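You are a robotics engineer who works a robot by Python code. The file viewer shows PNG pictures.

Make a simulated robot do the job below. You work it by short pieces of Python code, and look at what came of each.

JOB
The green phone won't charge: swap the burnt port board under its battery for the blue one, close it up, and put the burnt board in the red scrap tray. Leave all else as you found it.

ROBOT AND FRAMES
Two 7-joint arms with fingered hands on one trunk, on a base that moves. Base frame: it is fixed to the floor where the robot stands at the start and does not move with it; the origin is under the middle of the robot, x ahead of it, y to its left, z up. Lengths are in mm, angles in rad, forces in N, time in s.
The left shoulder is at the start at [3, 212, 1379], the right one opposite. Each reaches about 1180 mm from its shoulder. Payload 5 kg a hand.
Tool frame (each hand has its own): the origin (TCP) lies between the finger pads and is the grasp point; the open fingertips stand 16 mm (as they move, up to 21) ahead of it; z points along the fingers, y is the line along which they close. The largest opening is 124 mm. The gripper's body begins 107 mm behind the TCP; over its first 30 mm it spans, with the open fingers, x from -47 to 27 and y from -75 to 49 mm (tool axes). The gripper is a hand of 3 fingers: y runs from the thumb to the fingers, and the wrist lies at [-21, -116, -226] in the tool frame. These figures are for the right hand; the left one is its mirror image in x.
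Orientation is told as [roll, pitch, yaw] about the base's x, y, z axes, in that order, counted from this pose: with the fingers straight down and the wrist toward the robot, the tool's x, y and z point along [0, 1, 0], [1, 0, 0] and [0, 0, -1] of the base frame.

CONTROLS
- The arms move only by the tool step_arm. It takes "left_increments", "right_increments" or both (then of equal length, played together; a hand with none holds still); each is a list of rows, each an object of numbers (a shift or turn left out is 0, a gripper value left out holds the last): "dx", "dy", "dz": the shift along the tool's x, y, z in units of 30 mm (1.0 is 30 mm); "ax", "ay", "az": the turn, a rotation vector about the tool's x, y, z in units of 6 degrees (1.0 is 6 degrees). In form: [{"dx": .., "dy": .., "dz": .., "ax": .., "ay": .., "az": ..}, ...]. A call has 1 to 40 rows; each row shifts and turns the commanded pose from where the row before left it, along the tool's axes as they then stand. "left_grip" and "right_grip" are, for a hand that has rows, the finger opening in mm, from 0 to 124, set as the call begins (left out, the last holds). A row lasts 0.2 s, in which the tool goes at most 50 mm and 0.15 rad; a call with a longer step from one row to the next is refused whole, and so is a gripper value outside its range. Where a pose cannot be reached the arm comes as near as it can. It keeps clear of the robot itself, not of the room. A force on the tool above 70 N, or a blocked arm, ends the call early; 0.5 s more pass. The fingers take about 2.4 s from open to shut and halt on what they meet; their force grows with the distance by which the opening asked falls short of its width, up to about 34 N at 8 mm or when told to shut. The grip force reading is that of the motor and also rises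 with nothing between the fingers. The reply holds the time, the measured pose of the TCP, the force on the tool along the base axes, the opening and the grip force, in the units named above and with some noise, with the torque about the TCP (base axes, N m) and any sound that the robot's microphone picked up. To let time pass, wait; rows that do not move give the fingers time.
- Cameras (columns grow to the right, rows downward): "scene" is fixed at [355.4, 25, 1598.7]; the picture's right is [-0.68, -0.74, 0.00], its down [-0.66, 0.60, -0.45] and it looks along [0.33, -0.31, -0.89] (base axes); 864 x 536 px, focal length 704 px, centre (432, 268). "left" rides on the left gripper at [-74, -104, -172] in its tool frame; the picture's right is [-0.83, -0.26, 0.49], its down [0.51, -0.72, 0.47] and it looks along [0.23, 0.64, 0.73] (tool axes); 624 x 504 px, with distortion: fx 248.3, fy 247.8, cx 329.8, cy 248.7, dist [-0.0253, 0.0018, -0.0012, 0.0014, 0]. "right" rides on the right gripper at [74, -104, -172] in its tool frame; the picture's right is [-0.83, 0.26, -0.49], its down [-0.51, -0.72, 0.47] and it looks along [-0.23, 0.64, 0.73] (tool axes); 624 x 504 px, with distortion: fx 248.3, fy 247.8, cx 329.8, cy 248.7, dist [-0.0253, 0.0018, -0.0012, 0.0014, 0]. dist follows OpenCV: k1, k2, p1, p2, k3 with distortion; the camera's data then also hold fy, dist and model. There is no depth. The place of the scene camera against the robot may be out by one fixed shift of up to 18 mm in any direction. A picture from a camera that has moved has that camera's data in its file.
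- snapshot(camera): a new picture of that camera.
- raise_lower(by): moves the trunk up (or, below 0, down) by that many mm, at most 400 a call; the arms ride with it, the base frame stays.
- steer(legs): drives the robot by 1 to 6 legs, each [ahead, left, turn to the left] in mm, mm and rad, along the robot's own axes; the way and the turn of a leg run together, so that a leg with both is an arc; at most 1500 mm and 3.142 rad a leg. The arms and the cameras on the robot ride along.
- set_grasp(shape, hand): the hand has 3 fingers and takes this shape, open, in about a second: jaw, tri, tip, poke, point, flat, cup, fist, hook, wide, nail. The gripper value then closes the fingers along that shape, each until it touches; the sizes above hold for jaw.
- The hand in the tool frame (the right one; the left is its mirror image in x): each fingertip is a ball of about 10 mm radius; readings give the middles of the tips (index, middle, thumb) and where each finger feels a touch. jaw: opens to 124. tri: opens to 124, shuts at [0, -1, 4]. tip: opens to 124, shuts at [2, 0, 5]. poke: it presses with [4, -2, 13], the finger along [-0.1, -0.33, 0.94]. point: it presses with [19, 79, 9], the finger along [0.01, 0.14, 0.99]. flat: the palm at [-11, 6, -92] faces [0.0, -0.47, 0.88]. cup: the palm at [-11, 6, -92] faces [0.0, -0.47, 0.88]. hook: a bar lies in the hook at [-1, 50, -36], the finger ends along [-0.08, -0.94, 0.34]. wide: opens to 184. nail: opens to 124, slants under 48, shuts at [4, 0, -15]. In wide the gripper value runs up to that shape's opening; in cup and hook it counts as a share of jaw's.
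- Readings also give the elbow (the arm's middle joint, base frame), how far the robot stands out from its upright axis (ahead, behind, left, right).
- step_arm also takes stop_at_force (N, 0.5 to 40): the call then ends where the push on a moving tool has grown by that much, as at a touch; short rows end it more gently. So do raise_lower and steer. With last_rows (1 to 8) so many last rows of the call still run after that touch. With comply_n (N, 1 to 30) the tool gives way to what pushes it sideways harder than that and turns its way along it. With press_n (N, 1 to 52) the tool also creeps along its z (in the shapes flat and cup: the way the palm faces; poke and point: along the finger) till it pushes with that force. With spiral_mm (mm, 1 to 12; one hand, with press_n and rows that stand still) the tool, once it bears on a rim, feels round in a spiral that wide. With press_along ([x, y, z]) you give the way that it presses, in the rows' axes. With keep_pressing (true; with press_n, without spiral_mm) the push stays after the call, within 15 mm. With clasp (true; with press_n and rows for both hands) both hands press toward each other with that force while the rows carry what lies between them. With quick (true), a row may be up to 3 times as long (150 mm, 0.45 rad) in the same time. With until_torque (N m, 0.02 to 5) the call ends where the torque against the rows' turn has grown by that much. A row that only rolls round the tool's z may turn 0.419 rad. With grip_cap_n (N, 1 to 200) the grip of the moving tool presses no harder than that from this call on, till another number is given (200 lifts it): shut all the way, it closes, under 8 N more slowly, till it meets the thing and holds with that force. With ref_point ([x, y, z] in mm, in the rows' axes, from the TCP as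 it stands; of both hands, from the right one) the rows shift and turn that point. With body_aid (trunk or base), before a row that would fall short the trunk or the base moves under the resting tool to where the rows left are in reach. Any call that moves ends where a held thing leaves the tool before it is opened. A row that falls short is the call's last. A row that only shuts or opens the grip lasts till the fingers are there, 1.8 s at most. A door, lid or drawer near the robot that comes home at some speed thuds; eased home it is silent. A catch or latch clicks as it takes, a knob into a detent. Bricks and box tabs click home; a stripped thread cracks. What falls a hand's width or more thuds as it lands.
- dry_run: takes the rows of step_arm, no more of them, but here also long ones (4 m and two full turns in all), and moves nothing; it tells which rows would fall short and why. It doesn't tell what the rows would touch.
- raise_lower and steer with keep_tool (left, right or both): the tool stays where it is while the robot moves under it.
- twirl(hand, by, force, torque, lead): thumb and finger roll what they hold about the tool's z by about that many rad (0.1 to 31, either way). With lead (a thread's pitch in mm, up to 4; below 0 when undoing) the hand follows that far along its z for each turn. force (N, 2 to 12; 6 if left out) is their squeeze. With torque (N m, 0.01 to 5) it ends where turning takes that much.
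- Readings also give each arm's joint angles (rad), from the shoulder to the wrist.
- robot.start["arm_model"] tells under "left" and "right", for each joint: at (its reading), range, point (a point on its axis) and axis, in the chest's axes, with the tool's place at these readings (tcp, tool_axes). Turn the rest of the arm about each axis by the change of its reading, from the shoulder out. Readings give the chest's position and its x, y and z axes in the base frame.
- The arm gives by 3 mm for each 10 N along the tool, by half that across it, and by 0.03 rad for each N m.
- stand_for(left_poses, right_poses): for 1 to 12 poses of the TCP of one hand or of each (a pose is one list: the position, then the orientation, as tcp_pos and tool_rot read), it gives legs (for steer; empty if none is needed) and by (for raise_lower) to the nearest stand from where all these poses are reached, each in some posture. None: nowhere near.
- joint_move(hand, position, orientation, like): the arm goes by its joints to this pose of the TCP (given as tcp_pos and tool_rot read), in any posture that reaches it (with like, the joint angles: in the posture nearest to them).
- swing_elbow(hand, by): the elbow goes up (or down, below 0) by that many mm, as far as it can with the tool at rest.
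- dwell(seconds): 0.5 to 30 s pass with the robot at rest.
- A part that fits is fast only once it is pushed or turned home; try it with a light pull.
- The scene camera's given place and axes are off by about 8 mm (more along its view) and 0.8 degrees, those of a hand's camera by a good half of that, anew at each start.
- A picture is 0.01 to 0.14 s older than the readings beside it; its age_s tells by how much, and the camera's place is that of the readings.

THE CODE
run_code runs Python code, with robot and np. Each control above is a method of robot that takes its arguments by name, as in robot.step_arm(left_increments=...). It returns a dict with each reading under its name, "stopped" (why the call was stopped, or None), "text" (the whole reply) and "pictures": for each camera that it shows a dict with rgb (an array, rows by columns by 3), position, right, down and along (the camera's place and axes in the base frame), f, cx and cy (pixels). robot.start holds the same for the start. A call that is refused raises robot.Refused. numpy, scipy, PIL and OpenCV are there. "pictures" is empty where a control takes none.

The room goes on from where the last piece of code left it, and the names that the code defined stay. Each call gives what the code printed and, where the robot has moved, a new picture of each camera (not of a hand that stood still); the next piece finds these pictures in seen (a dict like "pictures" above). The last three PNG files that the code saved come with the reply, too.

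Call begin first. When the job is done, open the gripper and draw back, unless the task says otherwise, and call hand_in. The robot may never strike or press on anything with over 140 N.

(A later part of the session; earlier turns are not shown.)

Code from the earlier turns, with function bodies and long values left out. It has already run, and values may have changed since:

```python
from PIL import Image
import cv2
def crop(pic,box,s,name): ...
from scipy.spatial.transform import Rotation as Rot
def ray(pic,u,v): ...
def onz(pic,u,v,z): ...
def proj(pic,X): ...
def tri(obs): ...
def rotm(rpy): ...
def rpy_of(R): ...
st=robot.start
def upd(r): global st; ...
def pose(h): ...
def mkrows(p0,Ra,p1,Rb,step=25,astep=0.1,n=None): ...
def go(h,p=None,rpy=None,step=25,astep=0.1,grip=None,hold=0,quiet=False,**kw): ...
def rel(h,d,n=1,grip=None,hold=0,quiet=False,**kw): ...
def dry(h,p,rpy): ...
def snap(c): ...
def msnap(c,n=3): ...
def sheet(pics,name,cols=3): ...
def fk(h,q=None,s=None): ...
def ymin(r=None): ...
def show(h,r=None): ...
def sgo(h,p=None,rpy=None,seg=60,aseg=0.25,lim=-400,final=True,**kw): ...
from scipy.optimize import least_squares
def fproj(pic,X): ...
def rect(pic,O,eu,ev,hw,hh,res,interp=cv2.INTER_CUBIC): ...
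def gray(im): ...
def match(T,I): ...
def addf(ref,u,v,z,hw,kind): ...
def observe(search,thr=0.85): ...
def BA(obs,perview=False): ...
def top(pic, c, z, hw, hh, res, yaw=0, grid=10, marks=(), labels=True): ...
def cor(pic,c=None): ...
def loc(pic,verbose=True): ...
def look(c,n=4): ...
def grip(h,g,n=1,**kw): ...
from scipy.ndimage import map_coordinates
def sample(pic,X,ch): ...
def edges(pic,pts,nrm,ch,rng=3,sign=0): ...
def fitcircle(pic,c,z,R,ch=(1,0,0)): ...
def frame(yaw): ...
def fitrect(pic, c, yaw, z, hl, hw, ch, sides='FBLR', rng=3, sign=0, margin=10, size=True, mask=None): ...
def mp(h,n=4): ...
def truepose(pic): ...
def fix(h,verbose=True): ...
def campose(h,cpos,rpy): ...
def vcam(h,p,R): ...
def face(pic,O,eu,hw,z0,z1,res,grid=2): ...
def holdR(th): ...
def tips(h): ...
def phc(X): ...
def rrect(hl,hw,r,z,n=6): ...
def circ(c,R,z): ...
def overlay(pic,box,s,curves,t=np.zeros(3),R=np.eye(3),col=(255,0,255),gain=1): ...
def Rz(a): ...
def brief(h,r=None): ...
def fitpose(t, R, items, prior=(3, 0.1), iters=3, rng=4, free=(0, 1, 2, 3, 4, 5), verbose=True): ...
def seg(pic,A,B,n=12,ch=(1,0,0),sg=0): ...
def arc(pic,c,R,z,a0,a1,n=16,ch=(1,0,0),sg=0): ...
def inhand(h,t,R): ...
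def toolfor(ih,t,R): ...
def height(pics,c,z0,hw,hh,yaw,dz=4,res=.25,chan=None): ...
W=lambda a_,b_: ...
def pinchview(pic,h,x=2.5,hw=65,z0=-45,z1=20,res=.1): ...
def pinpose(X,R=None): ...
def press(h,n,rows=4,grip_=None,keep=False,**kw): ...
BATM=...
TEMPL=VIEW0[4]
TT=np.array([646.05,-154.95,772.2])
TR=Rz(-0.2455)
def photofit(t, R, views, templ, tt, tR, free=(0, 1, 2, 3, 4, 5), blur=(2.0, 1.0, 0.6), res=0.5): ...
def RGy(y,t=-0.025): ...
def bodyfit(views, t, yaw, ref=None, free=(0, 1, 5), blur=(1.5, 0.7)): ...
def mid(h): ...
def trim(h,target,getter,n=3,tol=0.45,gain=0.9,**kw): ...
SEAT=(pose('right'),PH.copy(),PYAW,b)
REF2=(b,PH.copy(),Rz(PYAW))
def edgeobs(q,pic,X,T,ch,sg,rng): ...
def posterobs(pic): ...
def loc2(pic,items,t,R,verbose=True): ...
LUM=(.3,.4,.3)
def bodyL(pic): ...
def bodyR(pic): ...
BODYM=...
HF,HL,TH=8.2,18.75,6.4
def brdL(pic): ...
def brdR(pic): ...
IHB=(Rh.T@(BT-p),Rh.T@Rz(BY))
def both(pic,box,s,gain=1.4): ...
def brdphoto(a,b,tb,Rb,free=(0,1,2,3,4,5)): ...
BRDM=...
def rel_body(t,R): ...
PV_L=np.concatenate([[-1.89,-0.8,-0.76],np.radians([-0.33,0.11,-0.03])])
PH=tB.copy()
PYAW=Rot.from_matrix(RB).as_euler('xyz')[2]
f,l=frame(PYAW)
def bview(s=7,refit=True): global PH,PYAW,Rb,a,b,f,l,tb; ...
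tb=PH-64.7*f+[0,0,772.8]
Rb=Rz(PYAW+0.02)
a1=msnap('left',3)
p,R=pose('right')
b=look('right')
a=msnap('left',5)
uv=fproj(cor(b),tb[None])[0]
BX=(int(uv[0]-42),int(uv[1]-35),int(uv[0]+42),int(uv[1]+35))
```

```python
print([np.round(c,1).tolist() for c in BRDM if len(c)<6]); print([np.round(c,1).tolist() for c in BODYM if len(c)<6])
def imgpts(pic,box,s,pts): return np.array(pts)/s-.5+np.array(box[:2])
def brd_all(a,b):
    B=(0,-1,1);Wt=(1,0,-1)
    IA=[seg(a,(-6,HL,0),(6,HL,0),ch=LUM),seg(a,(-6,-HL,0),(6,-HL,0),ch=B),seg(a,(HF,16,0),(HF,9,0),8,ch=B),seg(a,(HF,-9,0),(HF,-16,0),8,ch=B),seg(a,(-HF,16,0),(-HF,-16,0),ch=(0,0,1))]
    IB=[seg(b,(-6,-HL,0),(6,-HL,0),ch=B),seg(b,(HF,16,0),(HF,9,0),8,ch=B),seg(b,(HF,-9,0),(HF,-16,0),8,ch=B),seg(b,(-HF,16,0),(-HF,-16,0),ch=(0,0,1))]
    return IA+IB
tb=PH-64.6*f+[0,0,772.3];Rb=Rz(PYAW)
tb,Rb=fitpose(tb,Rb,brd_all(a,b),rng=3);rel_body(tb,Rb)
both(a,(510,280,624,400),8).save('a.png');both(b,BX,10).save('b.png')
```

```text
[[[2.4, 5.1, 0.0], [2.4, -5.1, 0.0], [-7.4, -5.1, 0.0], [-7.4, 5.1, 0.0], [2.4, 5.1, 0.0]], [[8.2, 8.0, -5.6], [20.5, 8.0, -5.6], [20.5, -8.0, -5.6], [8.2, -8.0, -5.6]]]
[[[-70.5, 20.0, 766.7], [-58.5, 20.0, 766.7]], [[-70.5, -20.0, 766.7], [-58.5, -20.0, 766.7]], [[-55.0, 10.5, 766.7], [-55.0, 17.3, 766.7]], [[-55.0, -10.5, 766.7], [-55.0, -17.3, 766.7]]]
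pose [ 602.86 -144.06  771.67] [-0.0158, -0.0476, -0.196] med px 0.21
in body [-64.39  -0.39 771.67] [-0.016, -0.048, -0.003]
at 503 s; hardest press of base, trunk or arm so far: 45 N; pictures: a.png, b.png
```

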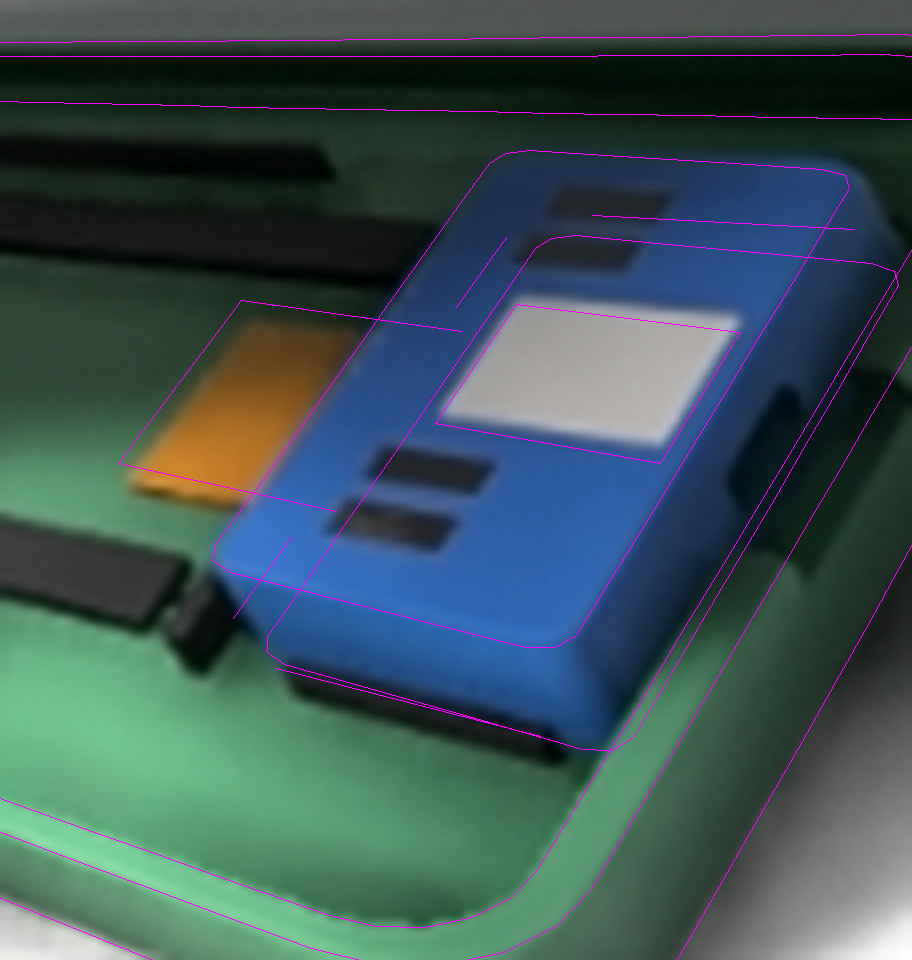

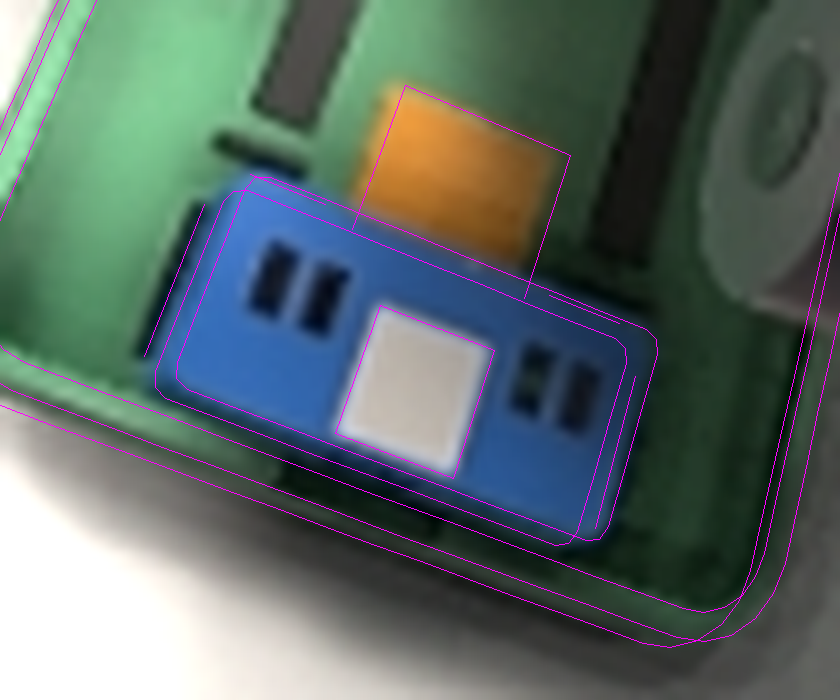

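```python
def planefit(pics,C,yaw,f0,f1,l0,l1,z0,bl=0.5,res=.25,free=(0,1,2)):
    f_,l_=frame(yaw);F_,L_=np.meshgrid(np.arange(f0,f1,res),np.arange(l0,l1,res),indexing='ij')
    dat=[(cor(p),np.log(p['rgb'].astype(float)@[.3,.4,.3]+15)) for p in pics]
    def rs(x):
        y=np.zeros(3);y[list(free)]=x
        X=np.array([C[0],C[1],0])+F_[...,None]*f_+L_[...,None]*l_;X[...,2]=z0+y[0]+y[1]*L_/20+y[2]*F_/20
        vs=[]
        for q,im in dat:
            uv=fproj(q,X);v=map_coordinates(im,[uv[...,1],uv[...,0]],order=3,mode='nearest').astype(np.float32)
            v=cv2.GaussianBlur(v,(0,0),bl/res)-cv2.GaussianBlur(v,(0,0),5*bl/res);vs.append((v/v.std()).ravel())
        m=np.mean(vs,0);return np.concatenate([v-m for v in vs])
    r=least_squares(rs,np.zeros(len(free)),jac=lambda x:np.stack([(rs(x+e*.1)-rs(x-e*.1))/.2 for e in np.eye(len(free))],1),loss='soft_l1',max_nfev=20)
    y=np.zeros(3);y[list(free)]=r.x
    print('z %.2f slope_l %.3f slope_f %.3f rms %.2f'%(z0+y[0],y[1]/20,y[2]/20,r.fun.std()));return z0+y[0],y[1]/20,y[2]/20
CB=PH-64.5*f
a2=loc(dict(a))
for aa in (a,a2):
    planefit([aa,b],CB,PYAW,-7,6,-16,16,772.3)
p,R=pose('right')
go('right',p+np.array([35,-70,0]),step=15,hold=3);b2=look('right')
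go('right',p+np.array([-15,-100,0]),step=15,hold=3);b3=look('right')
for pp in ([b,b2],[b,b3],[b2,b3],[a,b2],[a,b3],[a2,b,b2,b3]): planefit(pp,CB,PYAW,-7,6,-16,16,772.3)
ims=[]
for q in (b2,b3):
    uv=fproj(cor(q),np.array([[CB[0],CB[1],772]]))[0];bx=(int(uv[0]-42),int(uv[1]-35),int(uv[0]+42),int(uv[1]+35))
    ims.append(np.array(Image.fromarray(np.clip(q['rgb']*1.5,0,255).astype(np.uint8)).crop(bx).resize((840,700),Image.LANCZOS)))
sheet(ims,'a.png',2)
```

```text
loc n 7 med px 0.05 [-0.75  0.29  0.46] [-0.15 -0.05  0.05]
z 772.94 slope_l -0.001 slope_f -0.026 rms 0.24
z 772.32 slope_l 0.008 slope_f 0.018 rms 0.15
right t 504.4 pos [686.8, -239.6, 803.6] rot [0.005, -0.041, -0.234] F [-0.6, 1.0, -0.2] T [0.0, 0.0, 0.02] gap 18.9 gf 0.1 ymin -325 stop None
loc n 15 med px 0.06 [-1.11  0.85  0.01] [-0.11  0.06 -0.09]
right t 505.9 pos [642.3, -270.4, 801.3] rot [0.005, -0.041, -0.234] F [0.6, -0.9, -0.4] T [-0.01, -0.03, -0.02] gap 18.9 gf 0.0 ymin -351 stop None
loc n 18 med px 0.04 [-0.52 -0.23 -1.33] [ 0.03  0.1  -0.09]
z 772.39 slope_l 0.003 slope_f 0.064 rms 0.15
z 772.14 slope_l -0.002 slope_f 0.013 rms 0.15
z 772.51 slope_l -0.013 slope_f 0.089 rms 0.16
z 772.79 slope_l -0.000 slope_f -0.011 rms 0.21
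z 772.69 slope_l -0.004 slope_f -0.007 rms 0.29
z 772.29 slope_l 0.005 slope_f 0.020 rms 0.23
at 506 s; hardest press of base, trunk or arm so far: 45 N; pictures: scene, right, a.png
```

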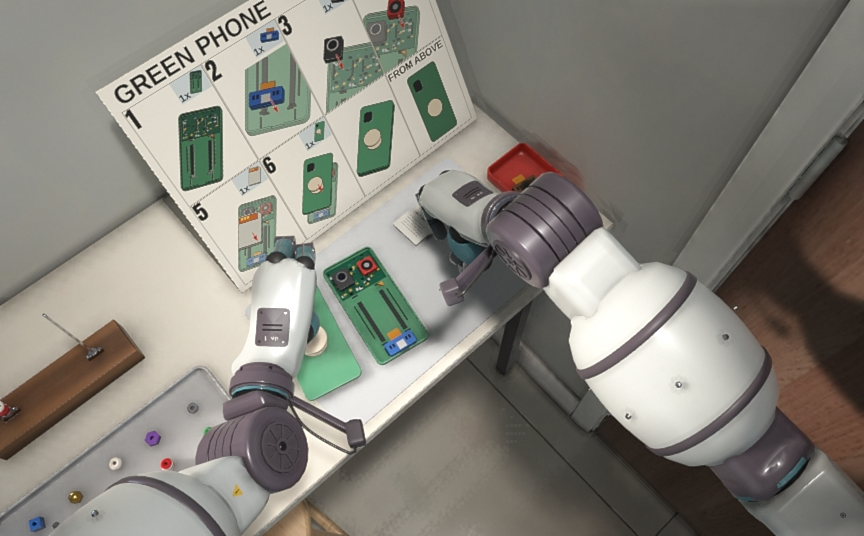

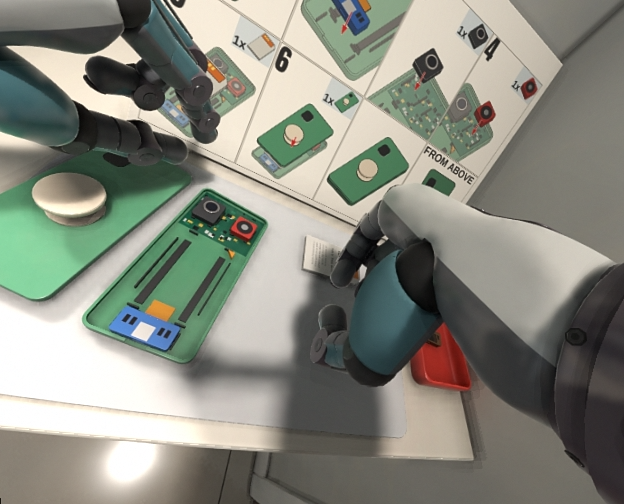

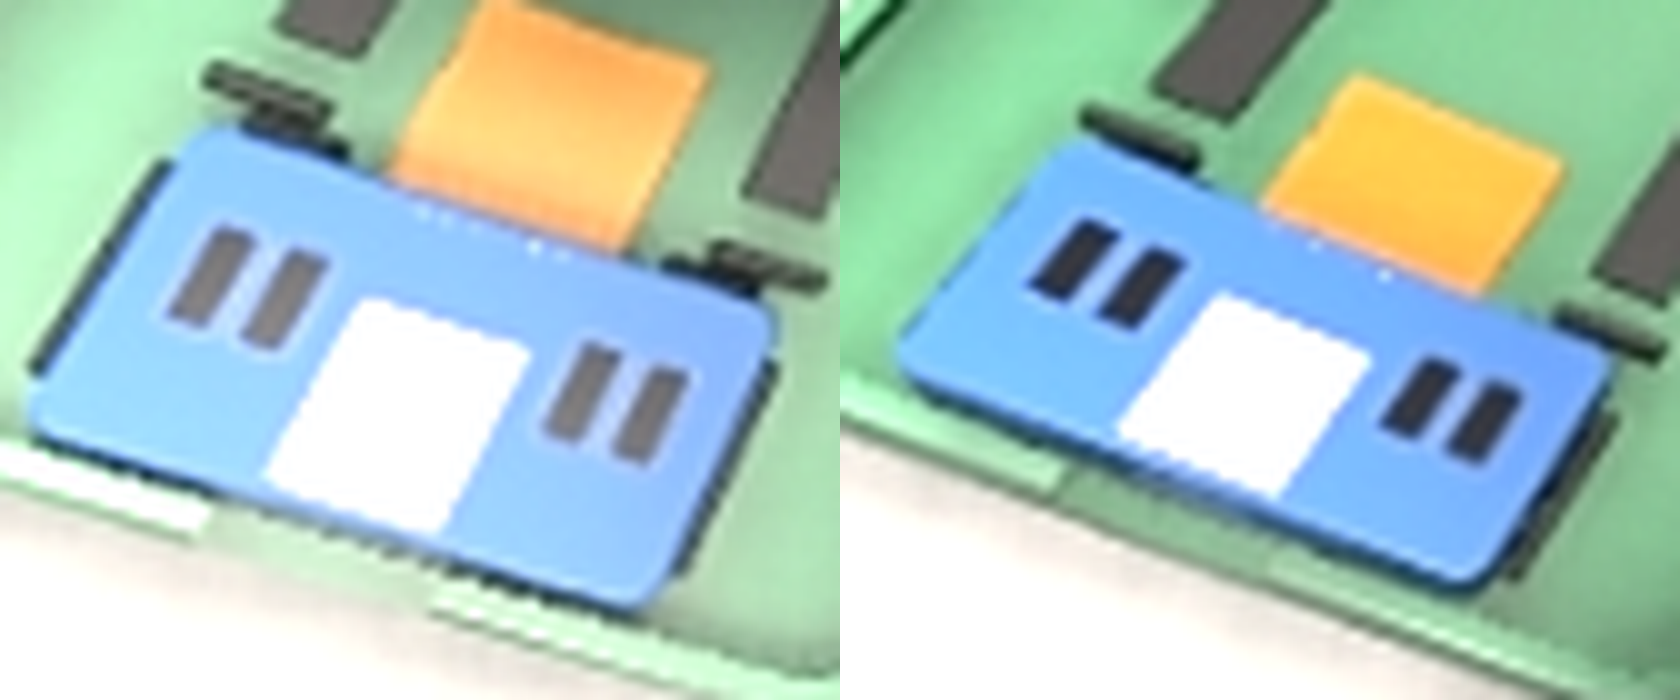

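```python
rel('right',[0,0,30],n=2,hold=1)
upd(robot.set_grasp(shape='poke',hand='right'));show('right');print(st['right_fingertips'],st['right_gripper_width'] if 'right_gripper_width' in st else '')
RP=RGy(PYAW,0);PK=np.array([4,-2,13.])
tgt=np.array([CB[0],CB[1],772.3])
go('right',tgt+[0,0,40]-RP@PK,RP,step=20,hold=1)
go('right',tgt+[0,0,10]-RP@PK,RP,step=10,hold=3)
pic=fix('right');print(phc(tips('right')))
a=msnap('left',3);crop(np.clip(a['rgb']*1.6,0,255).astype(np.uint8),(470,220,624,420),5,'a.png')
```

```text
right t 506.8 pos [642.5, -272.1, 830.6] rot [0.005, -0.041, -0.234] F [0.1, 0.2, -0.1] T [-0.01, 0.03, -0.02] gap 18.9 gf 0.1 ymin -355 stop None
right t 508.4 pos [643.4, -272.5, 830.8] rot [0.005, -0.041, -0.234] F [-0.3, -0.1, -0.5] T [0.03, 0.01, 0.01] gap 0.0 gf 0.0 ymin -355 stop None
[[3.8, 5.5, 4.7], [-12.9, -4.4, -51.0], [17.8, 0.6, -43.6]] 
right t 510.3 pos [603.5, -146.9, 826.3] rot [-0.002, 0.001, -0.193] F [-0.6, 0.0, -0.4] T [-0.02, -0.02, 0.0] gap 0.0 gf 0.1 ymin -287 stop None
right t 511.8 pos [604.5, -147.7, 795.2] rot [0.0, 0.003, -0.193] F [-0.7, 0.5, -0.4] T [-0.01, 0.02, -0.04] gap 0.0 gf 0.1 ymin -284 stop None
fix right [ 603.89 -147.64  794.14] [-0.0013, 0.0025, -0.1921] read [604.5, -147.7, 795.2] [0.0, 0.003, -0.193]
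[[-62.31   0.29 789.53]
 [-66.24 -15.53 851.66]
 [-66.08   4.46 843.64]]
at 512 s; hardest press of base, trunk or arm so far: 45 N; pictures: scene, right, a.png
```

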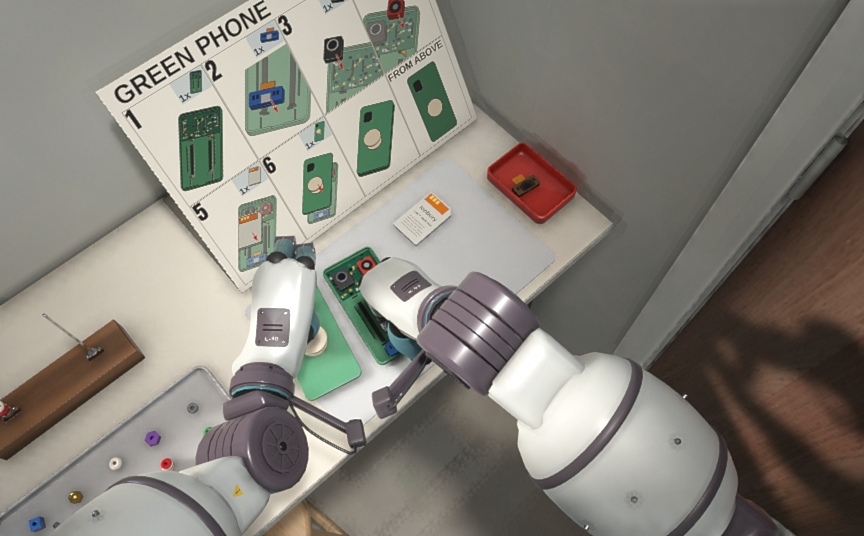

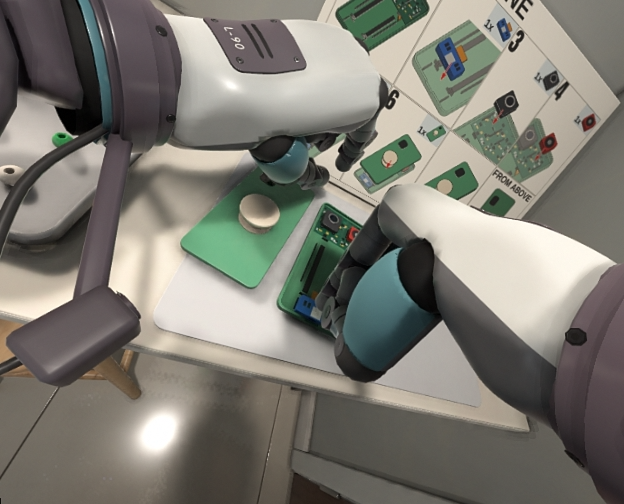

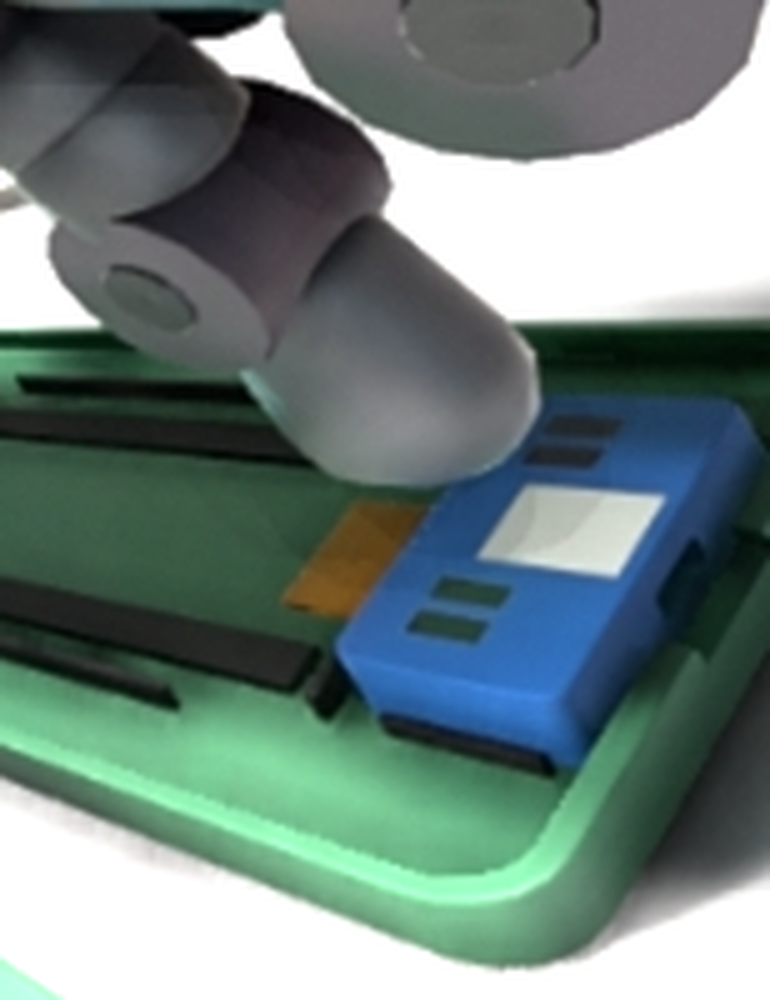

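```python
rel('right',-2.4*f+[0,0,-3],n=2,hold=2);fix('right');print(phc(tips('right'))[0])
a0=msnap('left',4)
rel('right',[0,0,-7],n=7,hold=1,stop_at_force=3.5);fix('right');print(phc(tips('right'))[0])
press('right',8,rows=8);fix('right');print(phc(tips('right'))[0])
a=msnap('left',3)
sheet([np.array(Image.fromarray(np.clip(q['rgb']*1.6,0,255).astype(np.uint8)).crop((500,270,624,420)).resize((744,900),Image.LANCZOS)) for q in (a0,a)],'a.png',2)
```

```text
right t 512.7 pos [601.6, -147.2, 790.5] rot [0.0, 0.003, -0.193] F [0.0, 0.4, 0.1] T [-0.02, 0.0, -0.03] gap 0.0 gf 0.0 ymin -283 stop None
fix right [ 601.31 -146.77  791.42] [-0.0005, 0.0042, -0.192] read [601.6, -147.2, 790.5] [0.0, 0.003, -0.193]
[-65.01   0.65 786.82]
right t 514.5 pos [602.7, -148.4, 787.6] rot [0.0, 0.003, -0.193] F [-0.2, -0.3, 0.9] T [0.04, 0.0, 0.02] gap 0.0 gf 0.0 ymin -283 stop stopped in row 6 (right hand): the force on the tool changed by as much as was asked; the commanded pose now lies on the row's line, as far along as the tool got
   | right_touch: [[7.7, 6.3, 15.1], -, -]
fix right [ 601.89 -146.86  788.32] [-0.0006, 0.0033, -0.1931] read [602.7, -148.4, 787.6] [0.0, 0.003, -0.193]
[-64.42   0.68 783.72]
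right t 516.5 pos [603.2, -146.6, 787.2] rot [0.001, -0.002, -0.192] F [-1.1, 0.4, 6.8] T [0.05, -0.01, 0.01] gap 0.0 gf 0.1 ymin -283 stop None
   | right_touch: [[8.2, 5.1, 14.1], -, -]
fix right [ 602.57 -147.23  787.72] [0.0022, -0.0025, -0.1921] read [603.2, -146.6, 787.2] [0.001, -0.002, -0.192]
[-63.86   1.16 783.73]
at 517 s; hardest press of base, trunk or arm so far: 45 N; pictures: scene, right, a.png
```

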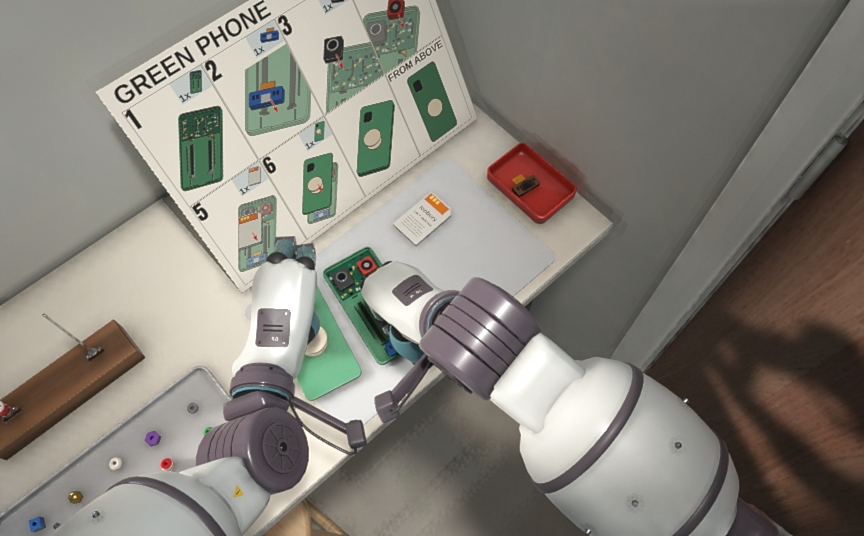

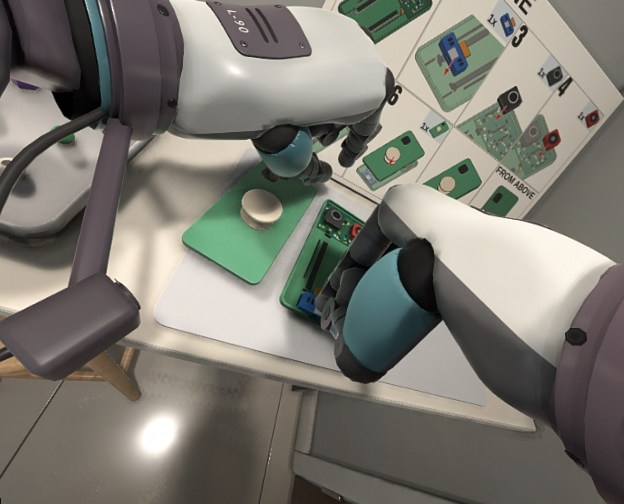

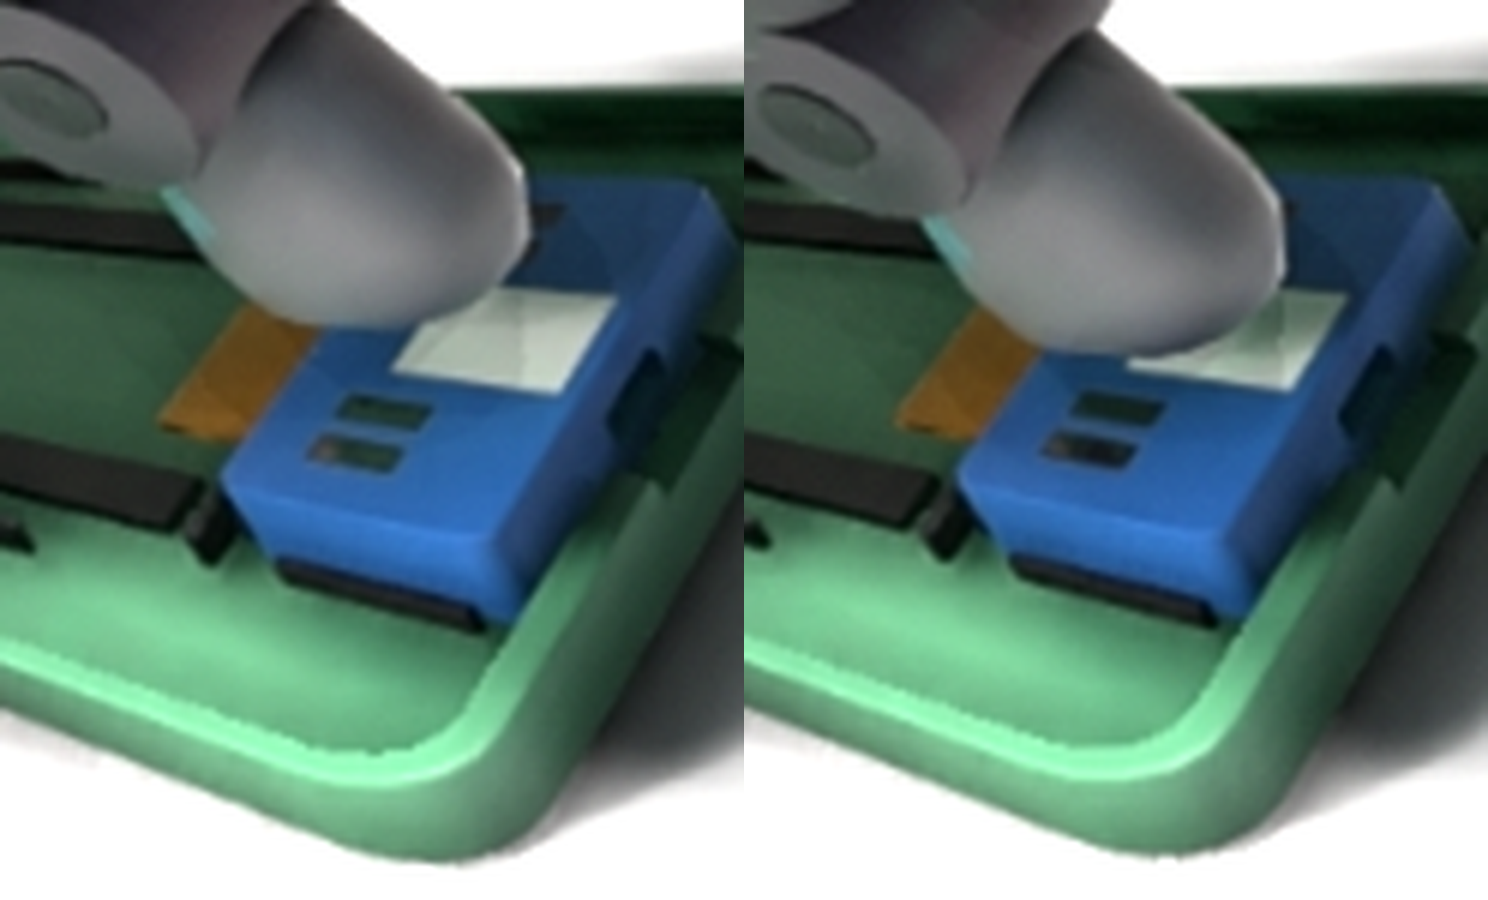

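```python
press('right',14,rows=8);fix('right');print(phc(tips('right'))[0])
press('right',1.5,rows=8)
rel('right',[0,0,4],n=4,hold=1)
rel('right',[0,0,40],n=3,hold=1)
go('right',[665,-262,830],RGy(-0.1),step=20,hold=3)
b=look('right');a=msnap('left',4);a['pv']=PV_L.copy()
tB,RB=fitpose(PH,Rz(PYAW),bodyL(a),free=(0,1,5),rng=3);print('body moved',phc(tB)[0][:2])
PH=tB.copy();PYAW=Rot.from_matrix(RB).as_euler('xyz')[2];f,l=frame(PYAW);CB=PH-64.5*f
planefit([loc(dict(a)),b],CB,PYAW,-7,6,-16,16,772.3)
top(b,PH,768,60,90,0.2,PYAW,False).save('b.png') if False else None
```

```text
right t 518.6 pos [602.9, -147.0, 789.2] rot [0.004, -0.007, -0.192] F [-4.8, 0.8, 14.3] T [0.09, -0.06, 0.03] gap 0.0 gf 0.1 ymin -282 stop None
   | right_touch: [[8.1, 7.3, 15.3], -, -]
fix right [ 601.66 -146.89  787.74] [0.0043, -0.007, -0.191] read [602.9, -147.0, 789.2] [0.004, -0.007, -0.192]
[-63.51   0.72 784.07]
right t 520.7 pos [603.5, -147.2, 787.3] rot [-0.002, -0.001, -0.191] F [0.8, -0.5, 1.6] T [0.0, 0.01, -0.02] gap 0.0 gf 0.0 ymin -282 stop None
   | right_touch: [[8.4, 5.2, 15.2], -, -]
right t 522.7 pos [602.3, -146.5, 789.9] rot [-0.002, 0.001, -0.191] F [-0.6, 0.2, 0.1] T [0.02, -0.02, 0.03] gap 0.0 gf 0.0 ymin -282 stop None
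right t 523.9 pos [601.5, -146.4, 830.4] rot [-0.002, 0.001, -0.191] F [-0.1, -0.4, -0.4] T [-0.05, -0.02, 0.02] gap 0.0 gf 0.0 ymin -287 stop None
right t 525.9 pos [666.3, -262.8, 831.0] rot [0.006, -0.021, -0.105] F [-0.6, 0.1, -0.6] T [0.01, 0.02, -0.05] gap 0.0 gf 0.0 ymin -363 stop None
loc n 17 med px 0.05 [-0.51 -0.35 -0.76] [0.09 0.06 0.03]
pose [ 666.21 -155.41    0.  ] [0.0, 0.0, -0.191] med px 0.38
body moved [-0.04  0.62]
loc n 18 med px 0.04 [-0.54  0.22 -0.99] [-0.02  0.07  0.02]
z 772.03 slope_l 0.003 slope_f -0.016 rms 0.15
at 526 s; hardest press of base, trunk or arm so far: 45 N; pictures: scene, right
```

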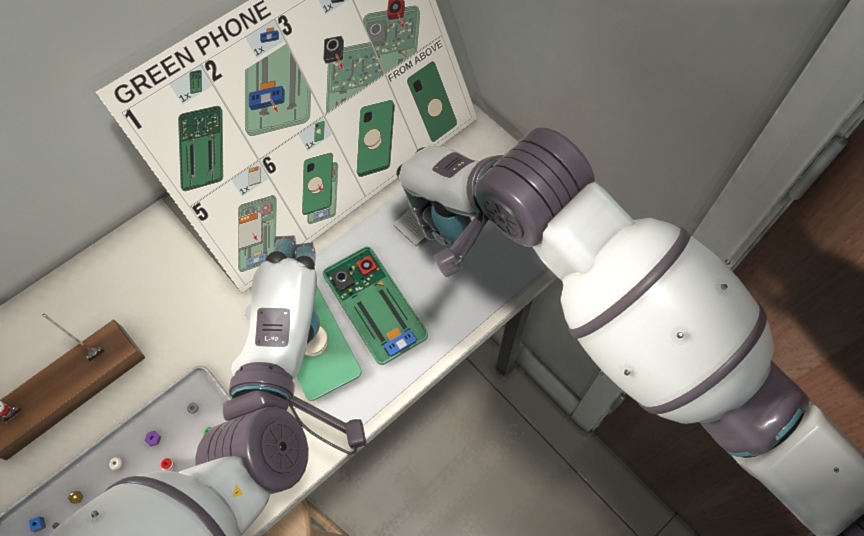

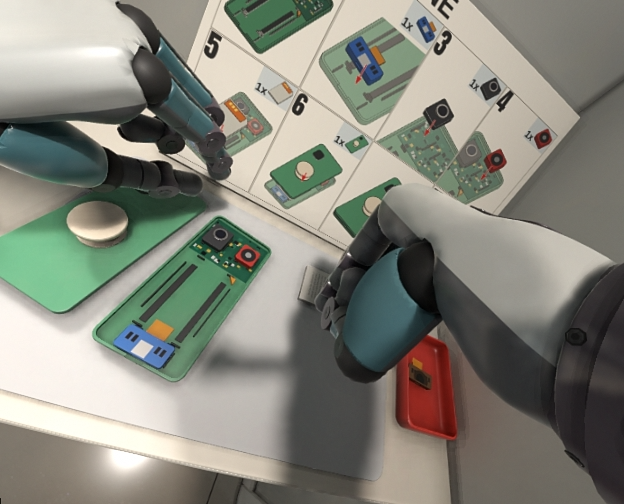

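```python
print(REF2[1],rpy_of(REF2[2]) if False else Rot.from_matrix(REF2[2]).as_euler('xyz'))
tB,yB=bodyfit([(b,(28,70,-30,30),767),(b,(-50,20,-30,30),765.6)],PH,PYAW,REF2)
print(phc(tB),yB,PYAW)
Image.fromarray(top(b,PH,766.6,48,85,0.17,PYAW,10)).save('a.png')
go('right',[715,-345,850],RGy(0.0),step=20,hold=3)
b2=look('right')
Image.fromarray(top(b2,(716,-292),766.8,50,50,0.15,0,10)).save('b.png')
print([np.round(c,1).tolist() for c in BATM]);print(TT,Rot.from_matrix(TR).as_euler('xyz'),SEAT,IHB)
```

```text
[ 664.74 -155.48    0.  ] [ 0.   0.  -0.2]
fit [ 666.74 -156.26    0.  ] yaw -0.1938 rms 0.26
[[ 0.68 -0.74  0.  ]] -0.19377792636227345 -0.19095353697653886
right t 527.6 pos [713.8, -346.5, 850.0] rot [-0.003, -0.03, 0.001] F [0.1, 1.1, -0.2] T [-0.04, -0.01, -0.03] gap 0.0 gf 0.1 ymin -435 stop None
loc n 20 med px 0.05 [-1.3   0.19 -0.59] [0.08 0.1  0.07]
[[[-36.7, 22.8, 0.0], [36.7, 22.8, 0.0], [36.7, -15.3, 0.0], [29.2, -22.8, 0.0], [-36.7, -22.8, 0.0], [-36.7, 22.8, 0.0]], [[-36.7, 22.8, -5.2], [36.7, 22.8, -5.2], [36.7, -22.8, -5.2], [-36.7, -22.8, -5.2], [-36.7, 22.8, -5.2]]]
[ 646.05 -154.95  772.2 ] [ 0.    0.   -0.25] ((array([ 602.59, -145.8 ,  764.76]), array([[ 0.21,  0.98,  0.04],
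       [ 0.98, -0.21, -0.01],
       [ 0.  ,  0.04, -1.  ]])), array([ 665.01, -154.87,    0.  ]), np.float64(-0.20371623102479144), {'position': array([510.3, -51.6, 930.9]), 'right': array([ 0.06, -0.86,  0.5 ]), 'down': array([-0.79, -0.35, -0.5 ]), 'along': array([ 0.61, -0.37, -0.7 ]), 'f': 248.3, 'cx': 329.8, 'cy': 248.7, 'fy': 247.8, 'dist': array([-0.03,  0.  , -0.  ,  0.  ,  0.  ]), 'model': 'radial', 'age_s': 0.028, 'rgb': array([[[ 75,  70,  64],
        [ 75,  70,  64],
        [ 74,  71,  63],
        ...,
        [121, 119, 111],
        [121, 119, 112],
        [120, 118, 111]],

       [[ 74,  70,  64],
        [ 74,  71,  64],
        [ 73,  70,  62],
        ...,
        [121, 118, 111],
        [121, 119, 112],
        [120, 117, 111]],

       [[ 73,  68,  61],
        [ 73,  70,  62],
        [ 73,  70,  63],
        ...,
        [120, 119, 111],
        [121, 118, 111],
        [120, 118, 111]],

       ...,

       [[ 19,  15,  11],
        [116, 110, 103],
        [112, 107,  98],
        ...,
        [ 41,  35,  36],
        [ 40,  34,  36],
        [ 40,  34,  37]],

       [[ 19,  16,  11],
        [116, 111, 104],
        [112, 106,  98],
        ...,
        [ 42,  35,  37],
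        [ 41,  34,  36],
        [ 40,  34,  36]],

       [[ 19,  15,  10],
        [114, 109, 103],
        [112, 106,  98],
        ...,
        [ 43,  35,  38],
        [ 42,  35,  37],
        [ 42,  34,  37]]], shape=(504, 624, 3), dtype=uint8), 'cam': 'right', 'tcp': array([ 602.8, -144.9,  764.6]), 'R': array([[ 0.21,  0.98,  0.04],
       [ 0.98, -0.21, -0.01],
       [ 0.  ,  0.04, -1.  ]]), 'pv': array([-0.88,  0.02, -1.35,  0.  ,  0.  ,  0.  ])}) (array([ 2.24, -0.51, -7.53]), array([[ 0.  ,  1.  ,  0.  ],
       [ 1.  , -0.  ,  0.04],
       [ 0.04,  0.  , -1.  ]]))
at 528 s; hardest press of base, trunk or arm so far: 45 N; pictures: scene, right, a.png, b.png
```

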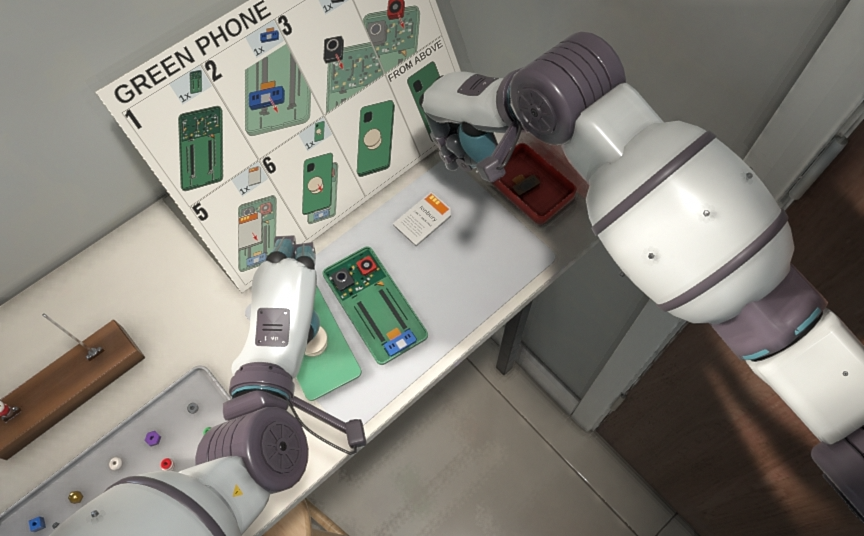

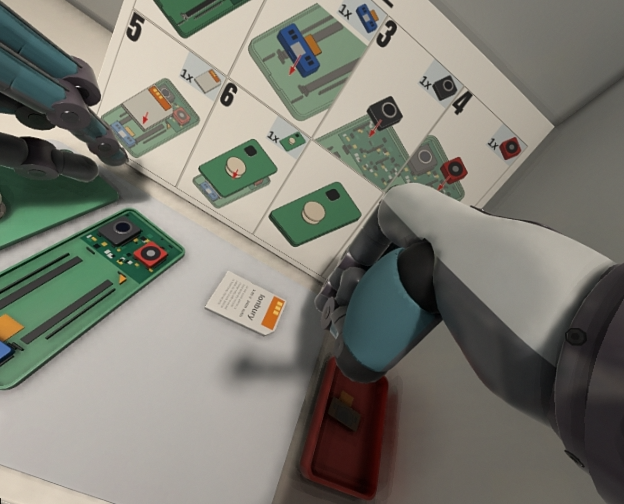

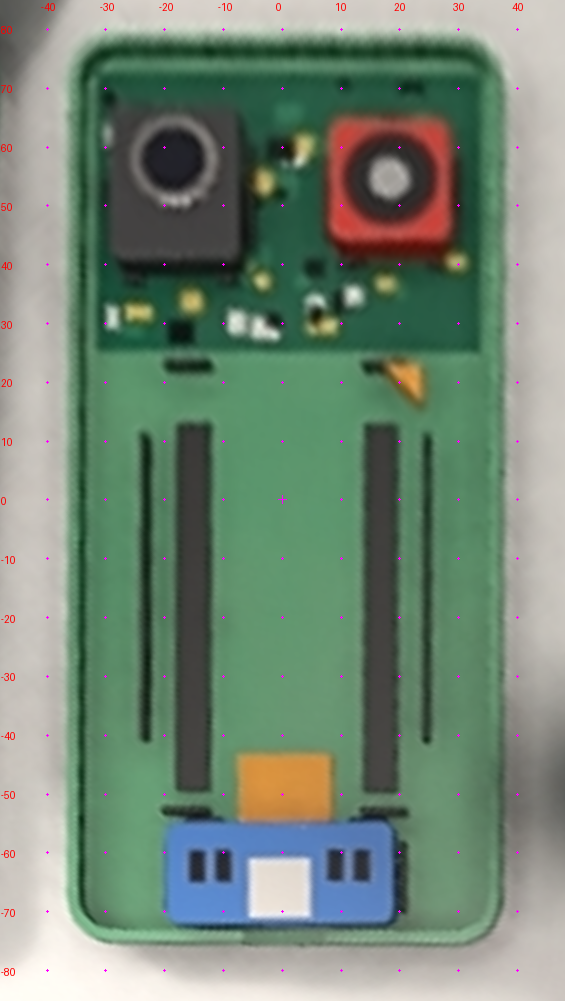

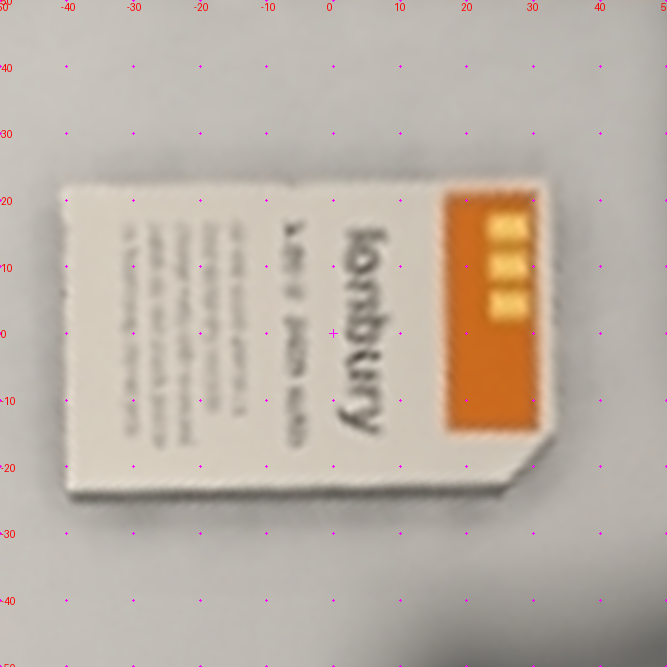

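```python
PH=tB.copy();PYAW=yB;f,l=frame(PYAW)
tbat,Rbat=photofit(np.array([716,-288.5,766.8]),Rz(-1.555),[(b2,(-33,33,-14,21))],TEMPL,TT,TR,free=(0,1,5))
ybat=Rot.from_matrix(Rbat).as_euler('xyz')[2]
upd(robot.set_grasp(shape='nail',hand='right'));show('right')
grip('right',56,n=2,grip_cap_n=30);show('right');print(st['right_fingertips'])
RG=RGy(ybat+np.pi/2)
```

```text
photo [ 715.83 -288.46  766.8 ] [0.0, 0.0, -1.5562] rms 0.30
right t 528.5 pos [713.8, -346.6, 849.6] rot [-0.003, -0.03, 0.001] F [0.1, 0.5, -0.1] T [0.02, 0.02, 0.04] gap 118.4 gf 0.0 ymin -435 stop None
right t 530.5 pos [713.8, -346.6, 849.7] rot [-0.003, -0.03, 0.001] F [-0.2, -0.2, 0.1] T [0.02, 0.0, -0.01] gap 55.8 gf 0.0 ymin -435 stop None
[[1.7, 38.4, -7.3], [-11.9, -3.7, -57.5], [1.3, -38.0, -10.1]]
at 531 s; hardest press of base, trunk or arm so far: 45 N; pictures: scene, right
```

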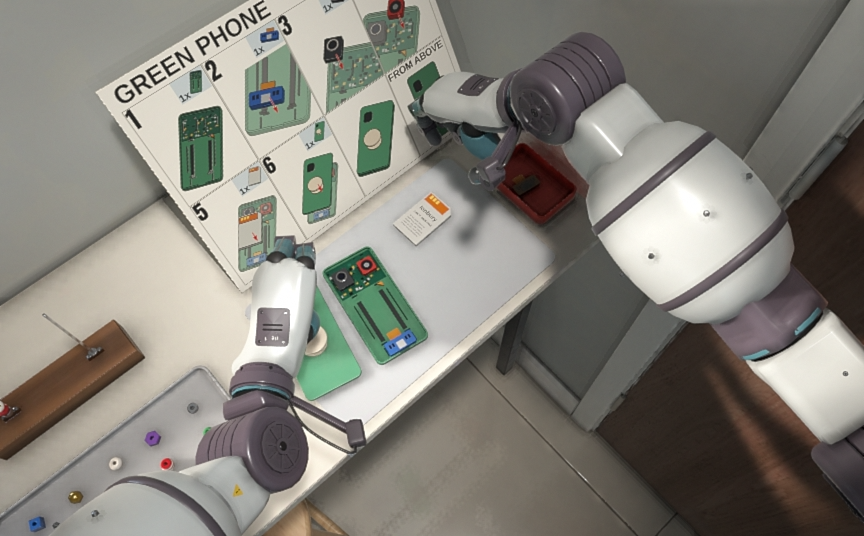

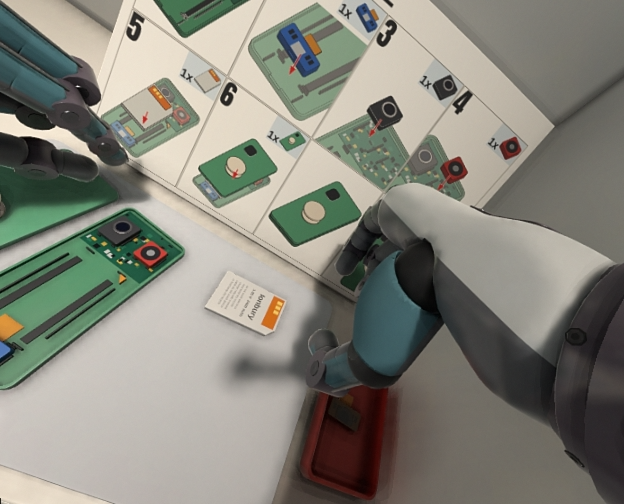

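```python
grip('right',48,n=2);print(st['right_fingertips'],st['right_finger_gap'])
T=np.array(st['right_fingertips']);m=(T[0]+T[2])/2;print(m)
PIN=np.array([-1.3,m[1],m[2]])
go('right',pinpose([tbat[0],tbat[1],815]),RG,step=20,hold=1)
go('right',pinpose([tbat[0],tbat[1],785]),RG,step=8,hold=3)
def pinpt(): 
    p,R=pose('right');return p+R@PIN
pic=trim('right',[tbat[0],tbat[1],783],pinpt)
print(tips('right'))
crop(pic,(250,200,430,380),5,'a.png')
```

```text
[[4.6, 32.8, -14.6], [-12.8, -4.4, -56.9], [2.9, -35.5, -16.3]] 47.9
[  3.75  -1.35 -15.45]
right t 533.6 pos [717.9, -287.4, 799.0] rot [0.001, -0.028, 0.012] F [-0.1, -0.6, -0.4] T [-0.02, 0.04, -0.03] gap 47.9 gf 0.1 ymin -381 stop None
right t 535.0 pos [717.6, -284.9, 770.2] rot [0.002, -0.024, 0.015] F [0.4, -0.1, 0.1] T [-0.01, -0.01, -0.03] gap 47.9 gf 0.1 ymin -380 stop None
  err [-0.19 -2.63 -2.47] F [0.4, -0.1, 0.1]
  err [0.33 0.29 0.16] F [-1.1, -0.1, -0.2]
[[ 749.56 -282.27  782.8 ]
 [ 711.7  -300.5   824.16]
 [ 681.27 -285.14  782.93]]
at 536 s; hardest press of base, trunk or arm so far: 45 N; pictures: scene, right, a.png
```

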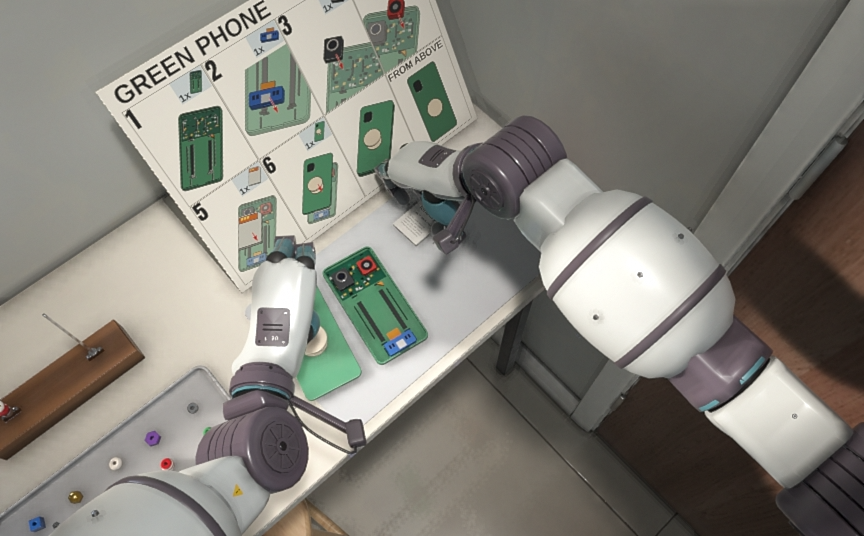

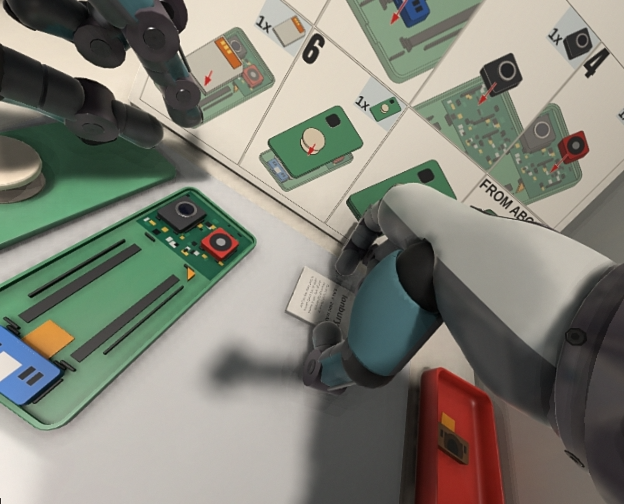

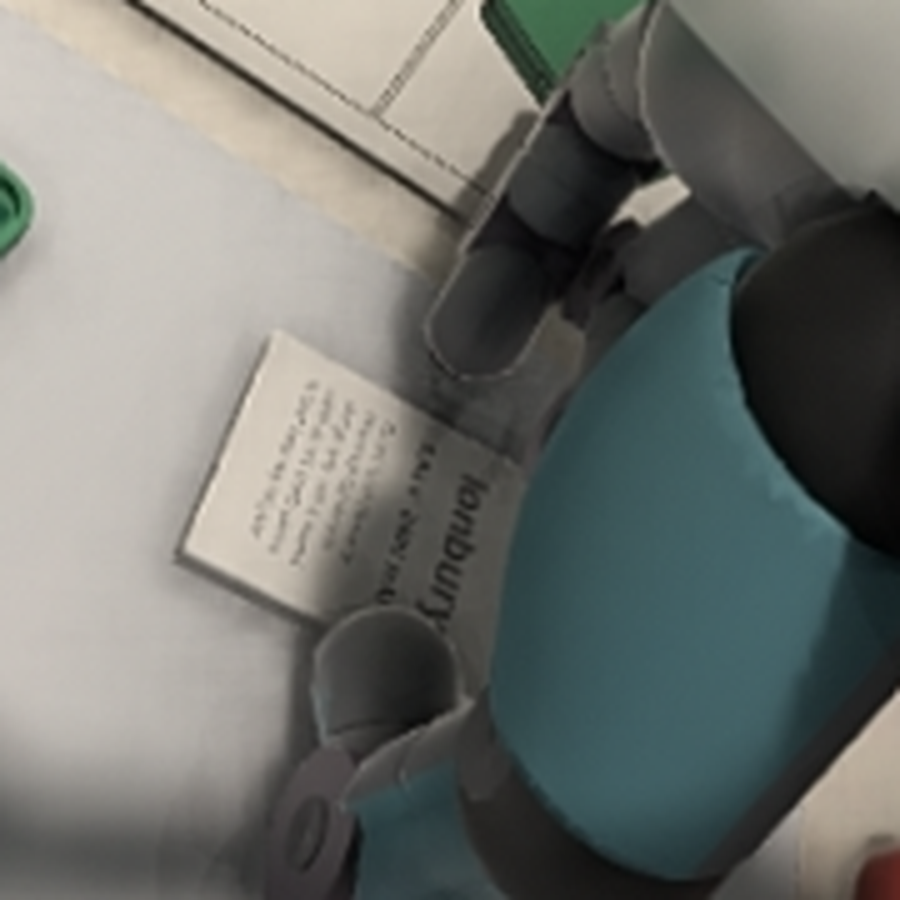

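```python
pic=trim('right',[tbat[0],tbat[1],776.5],pinpt)
rel('right',[0,0,-5],n=6,hold=1,stop_at_force=3.5);pic=fix('right');print(pinpt(),tips('right'))
```

```text
err [ 0.33  0.29 -6.34] F [-1.1, -0.1, -0.2]
  err [ 0.03 -0.92  0.12] F [-0.5, 0.2, 0.8]
  err [-0.59 -0.25 -0.05] F [-0.6, 0.2, -1.1]
  err [ 0.17  0.32 -0.14] F [0.4, -0.6, 0.4] None
right t 540.3 pos [718.6, -288.8, 757.4] rot [0.003, -0.023, 0.017] F [0.1, 0.7, 1.9] T [-0.01, 0.01, 0.05] gap 47.7 gf 0.0 ymin -384 stop None
   | right_touch: [[7.5, 28.6, -3.7], -, [1.4, -32.6, -5.4]]
fix right [ 717.77 -288.25  757.39] [0.0045, -0.0249, 0.0165] read [718.6, -288.8, 757.4] [0.003, -0.023, 0.017]
[ 716.06 -289.65  772.8 ] [[ 749.64 -284.89  773.1 ]
 [ 712.17 -301.4   814.1 ]
 [ 681.83 -286.02  772.81]]
at 540 s; hardest press of base, trunk or arm so far: 45 N; pictures: scene, right
```

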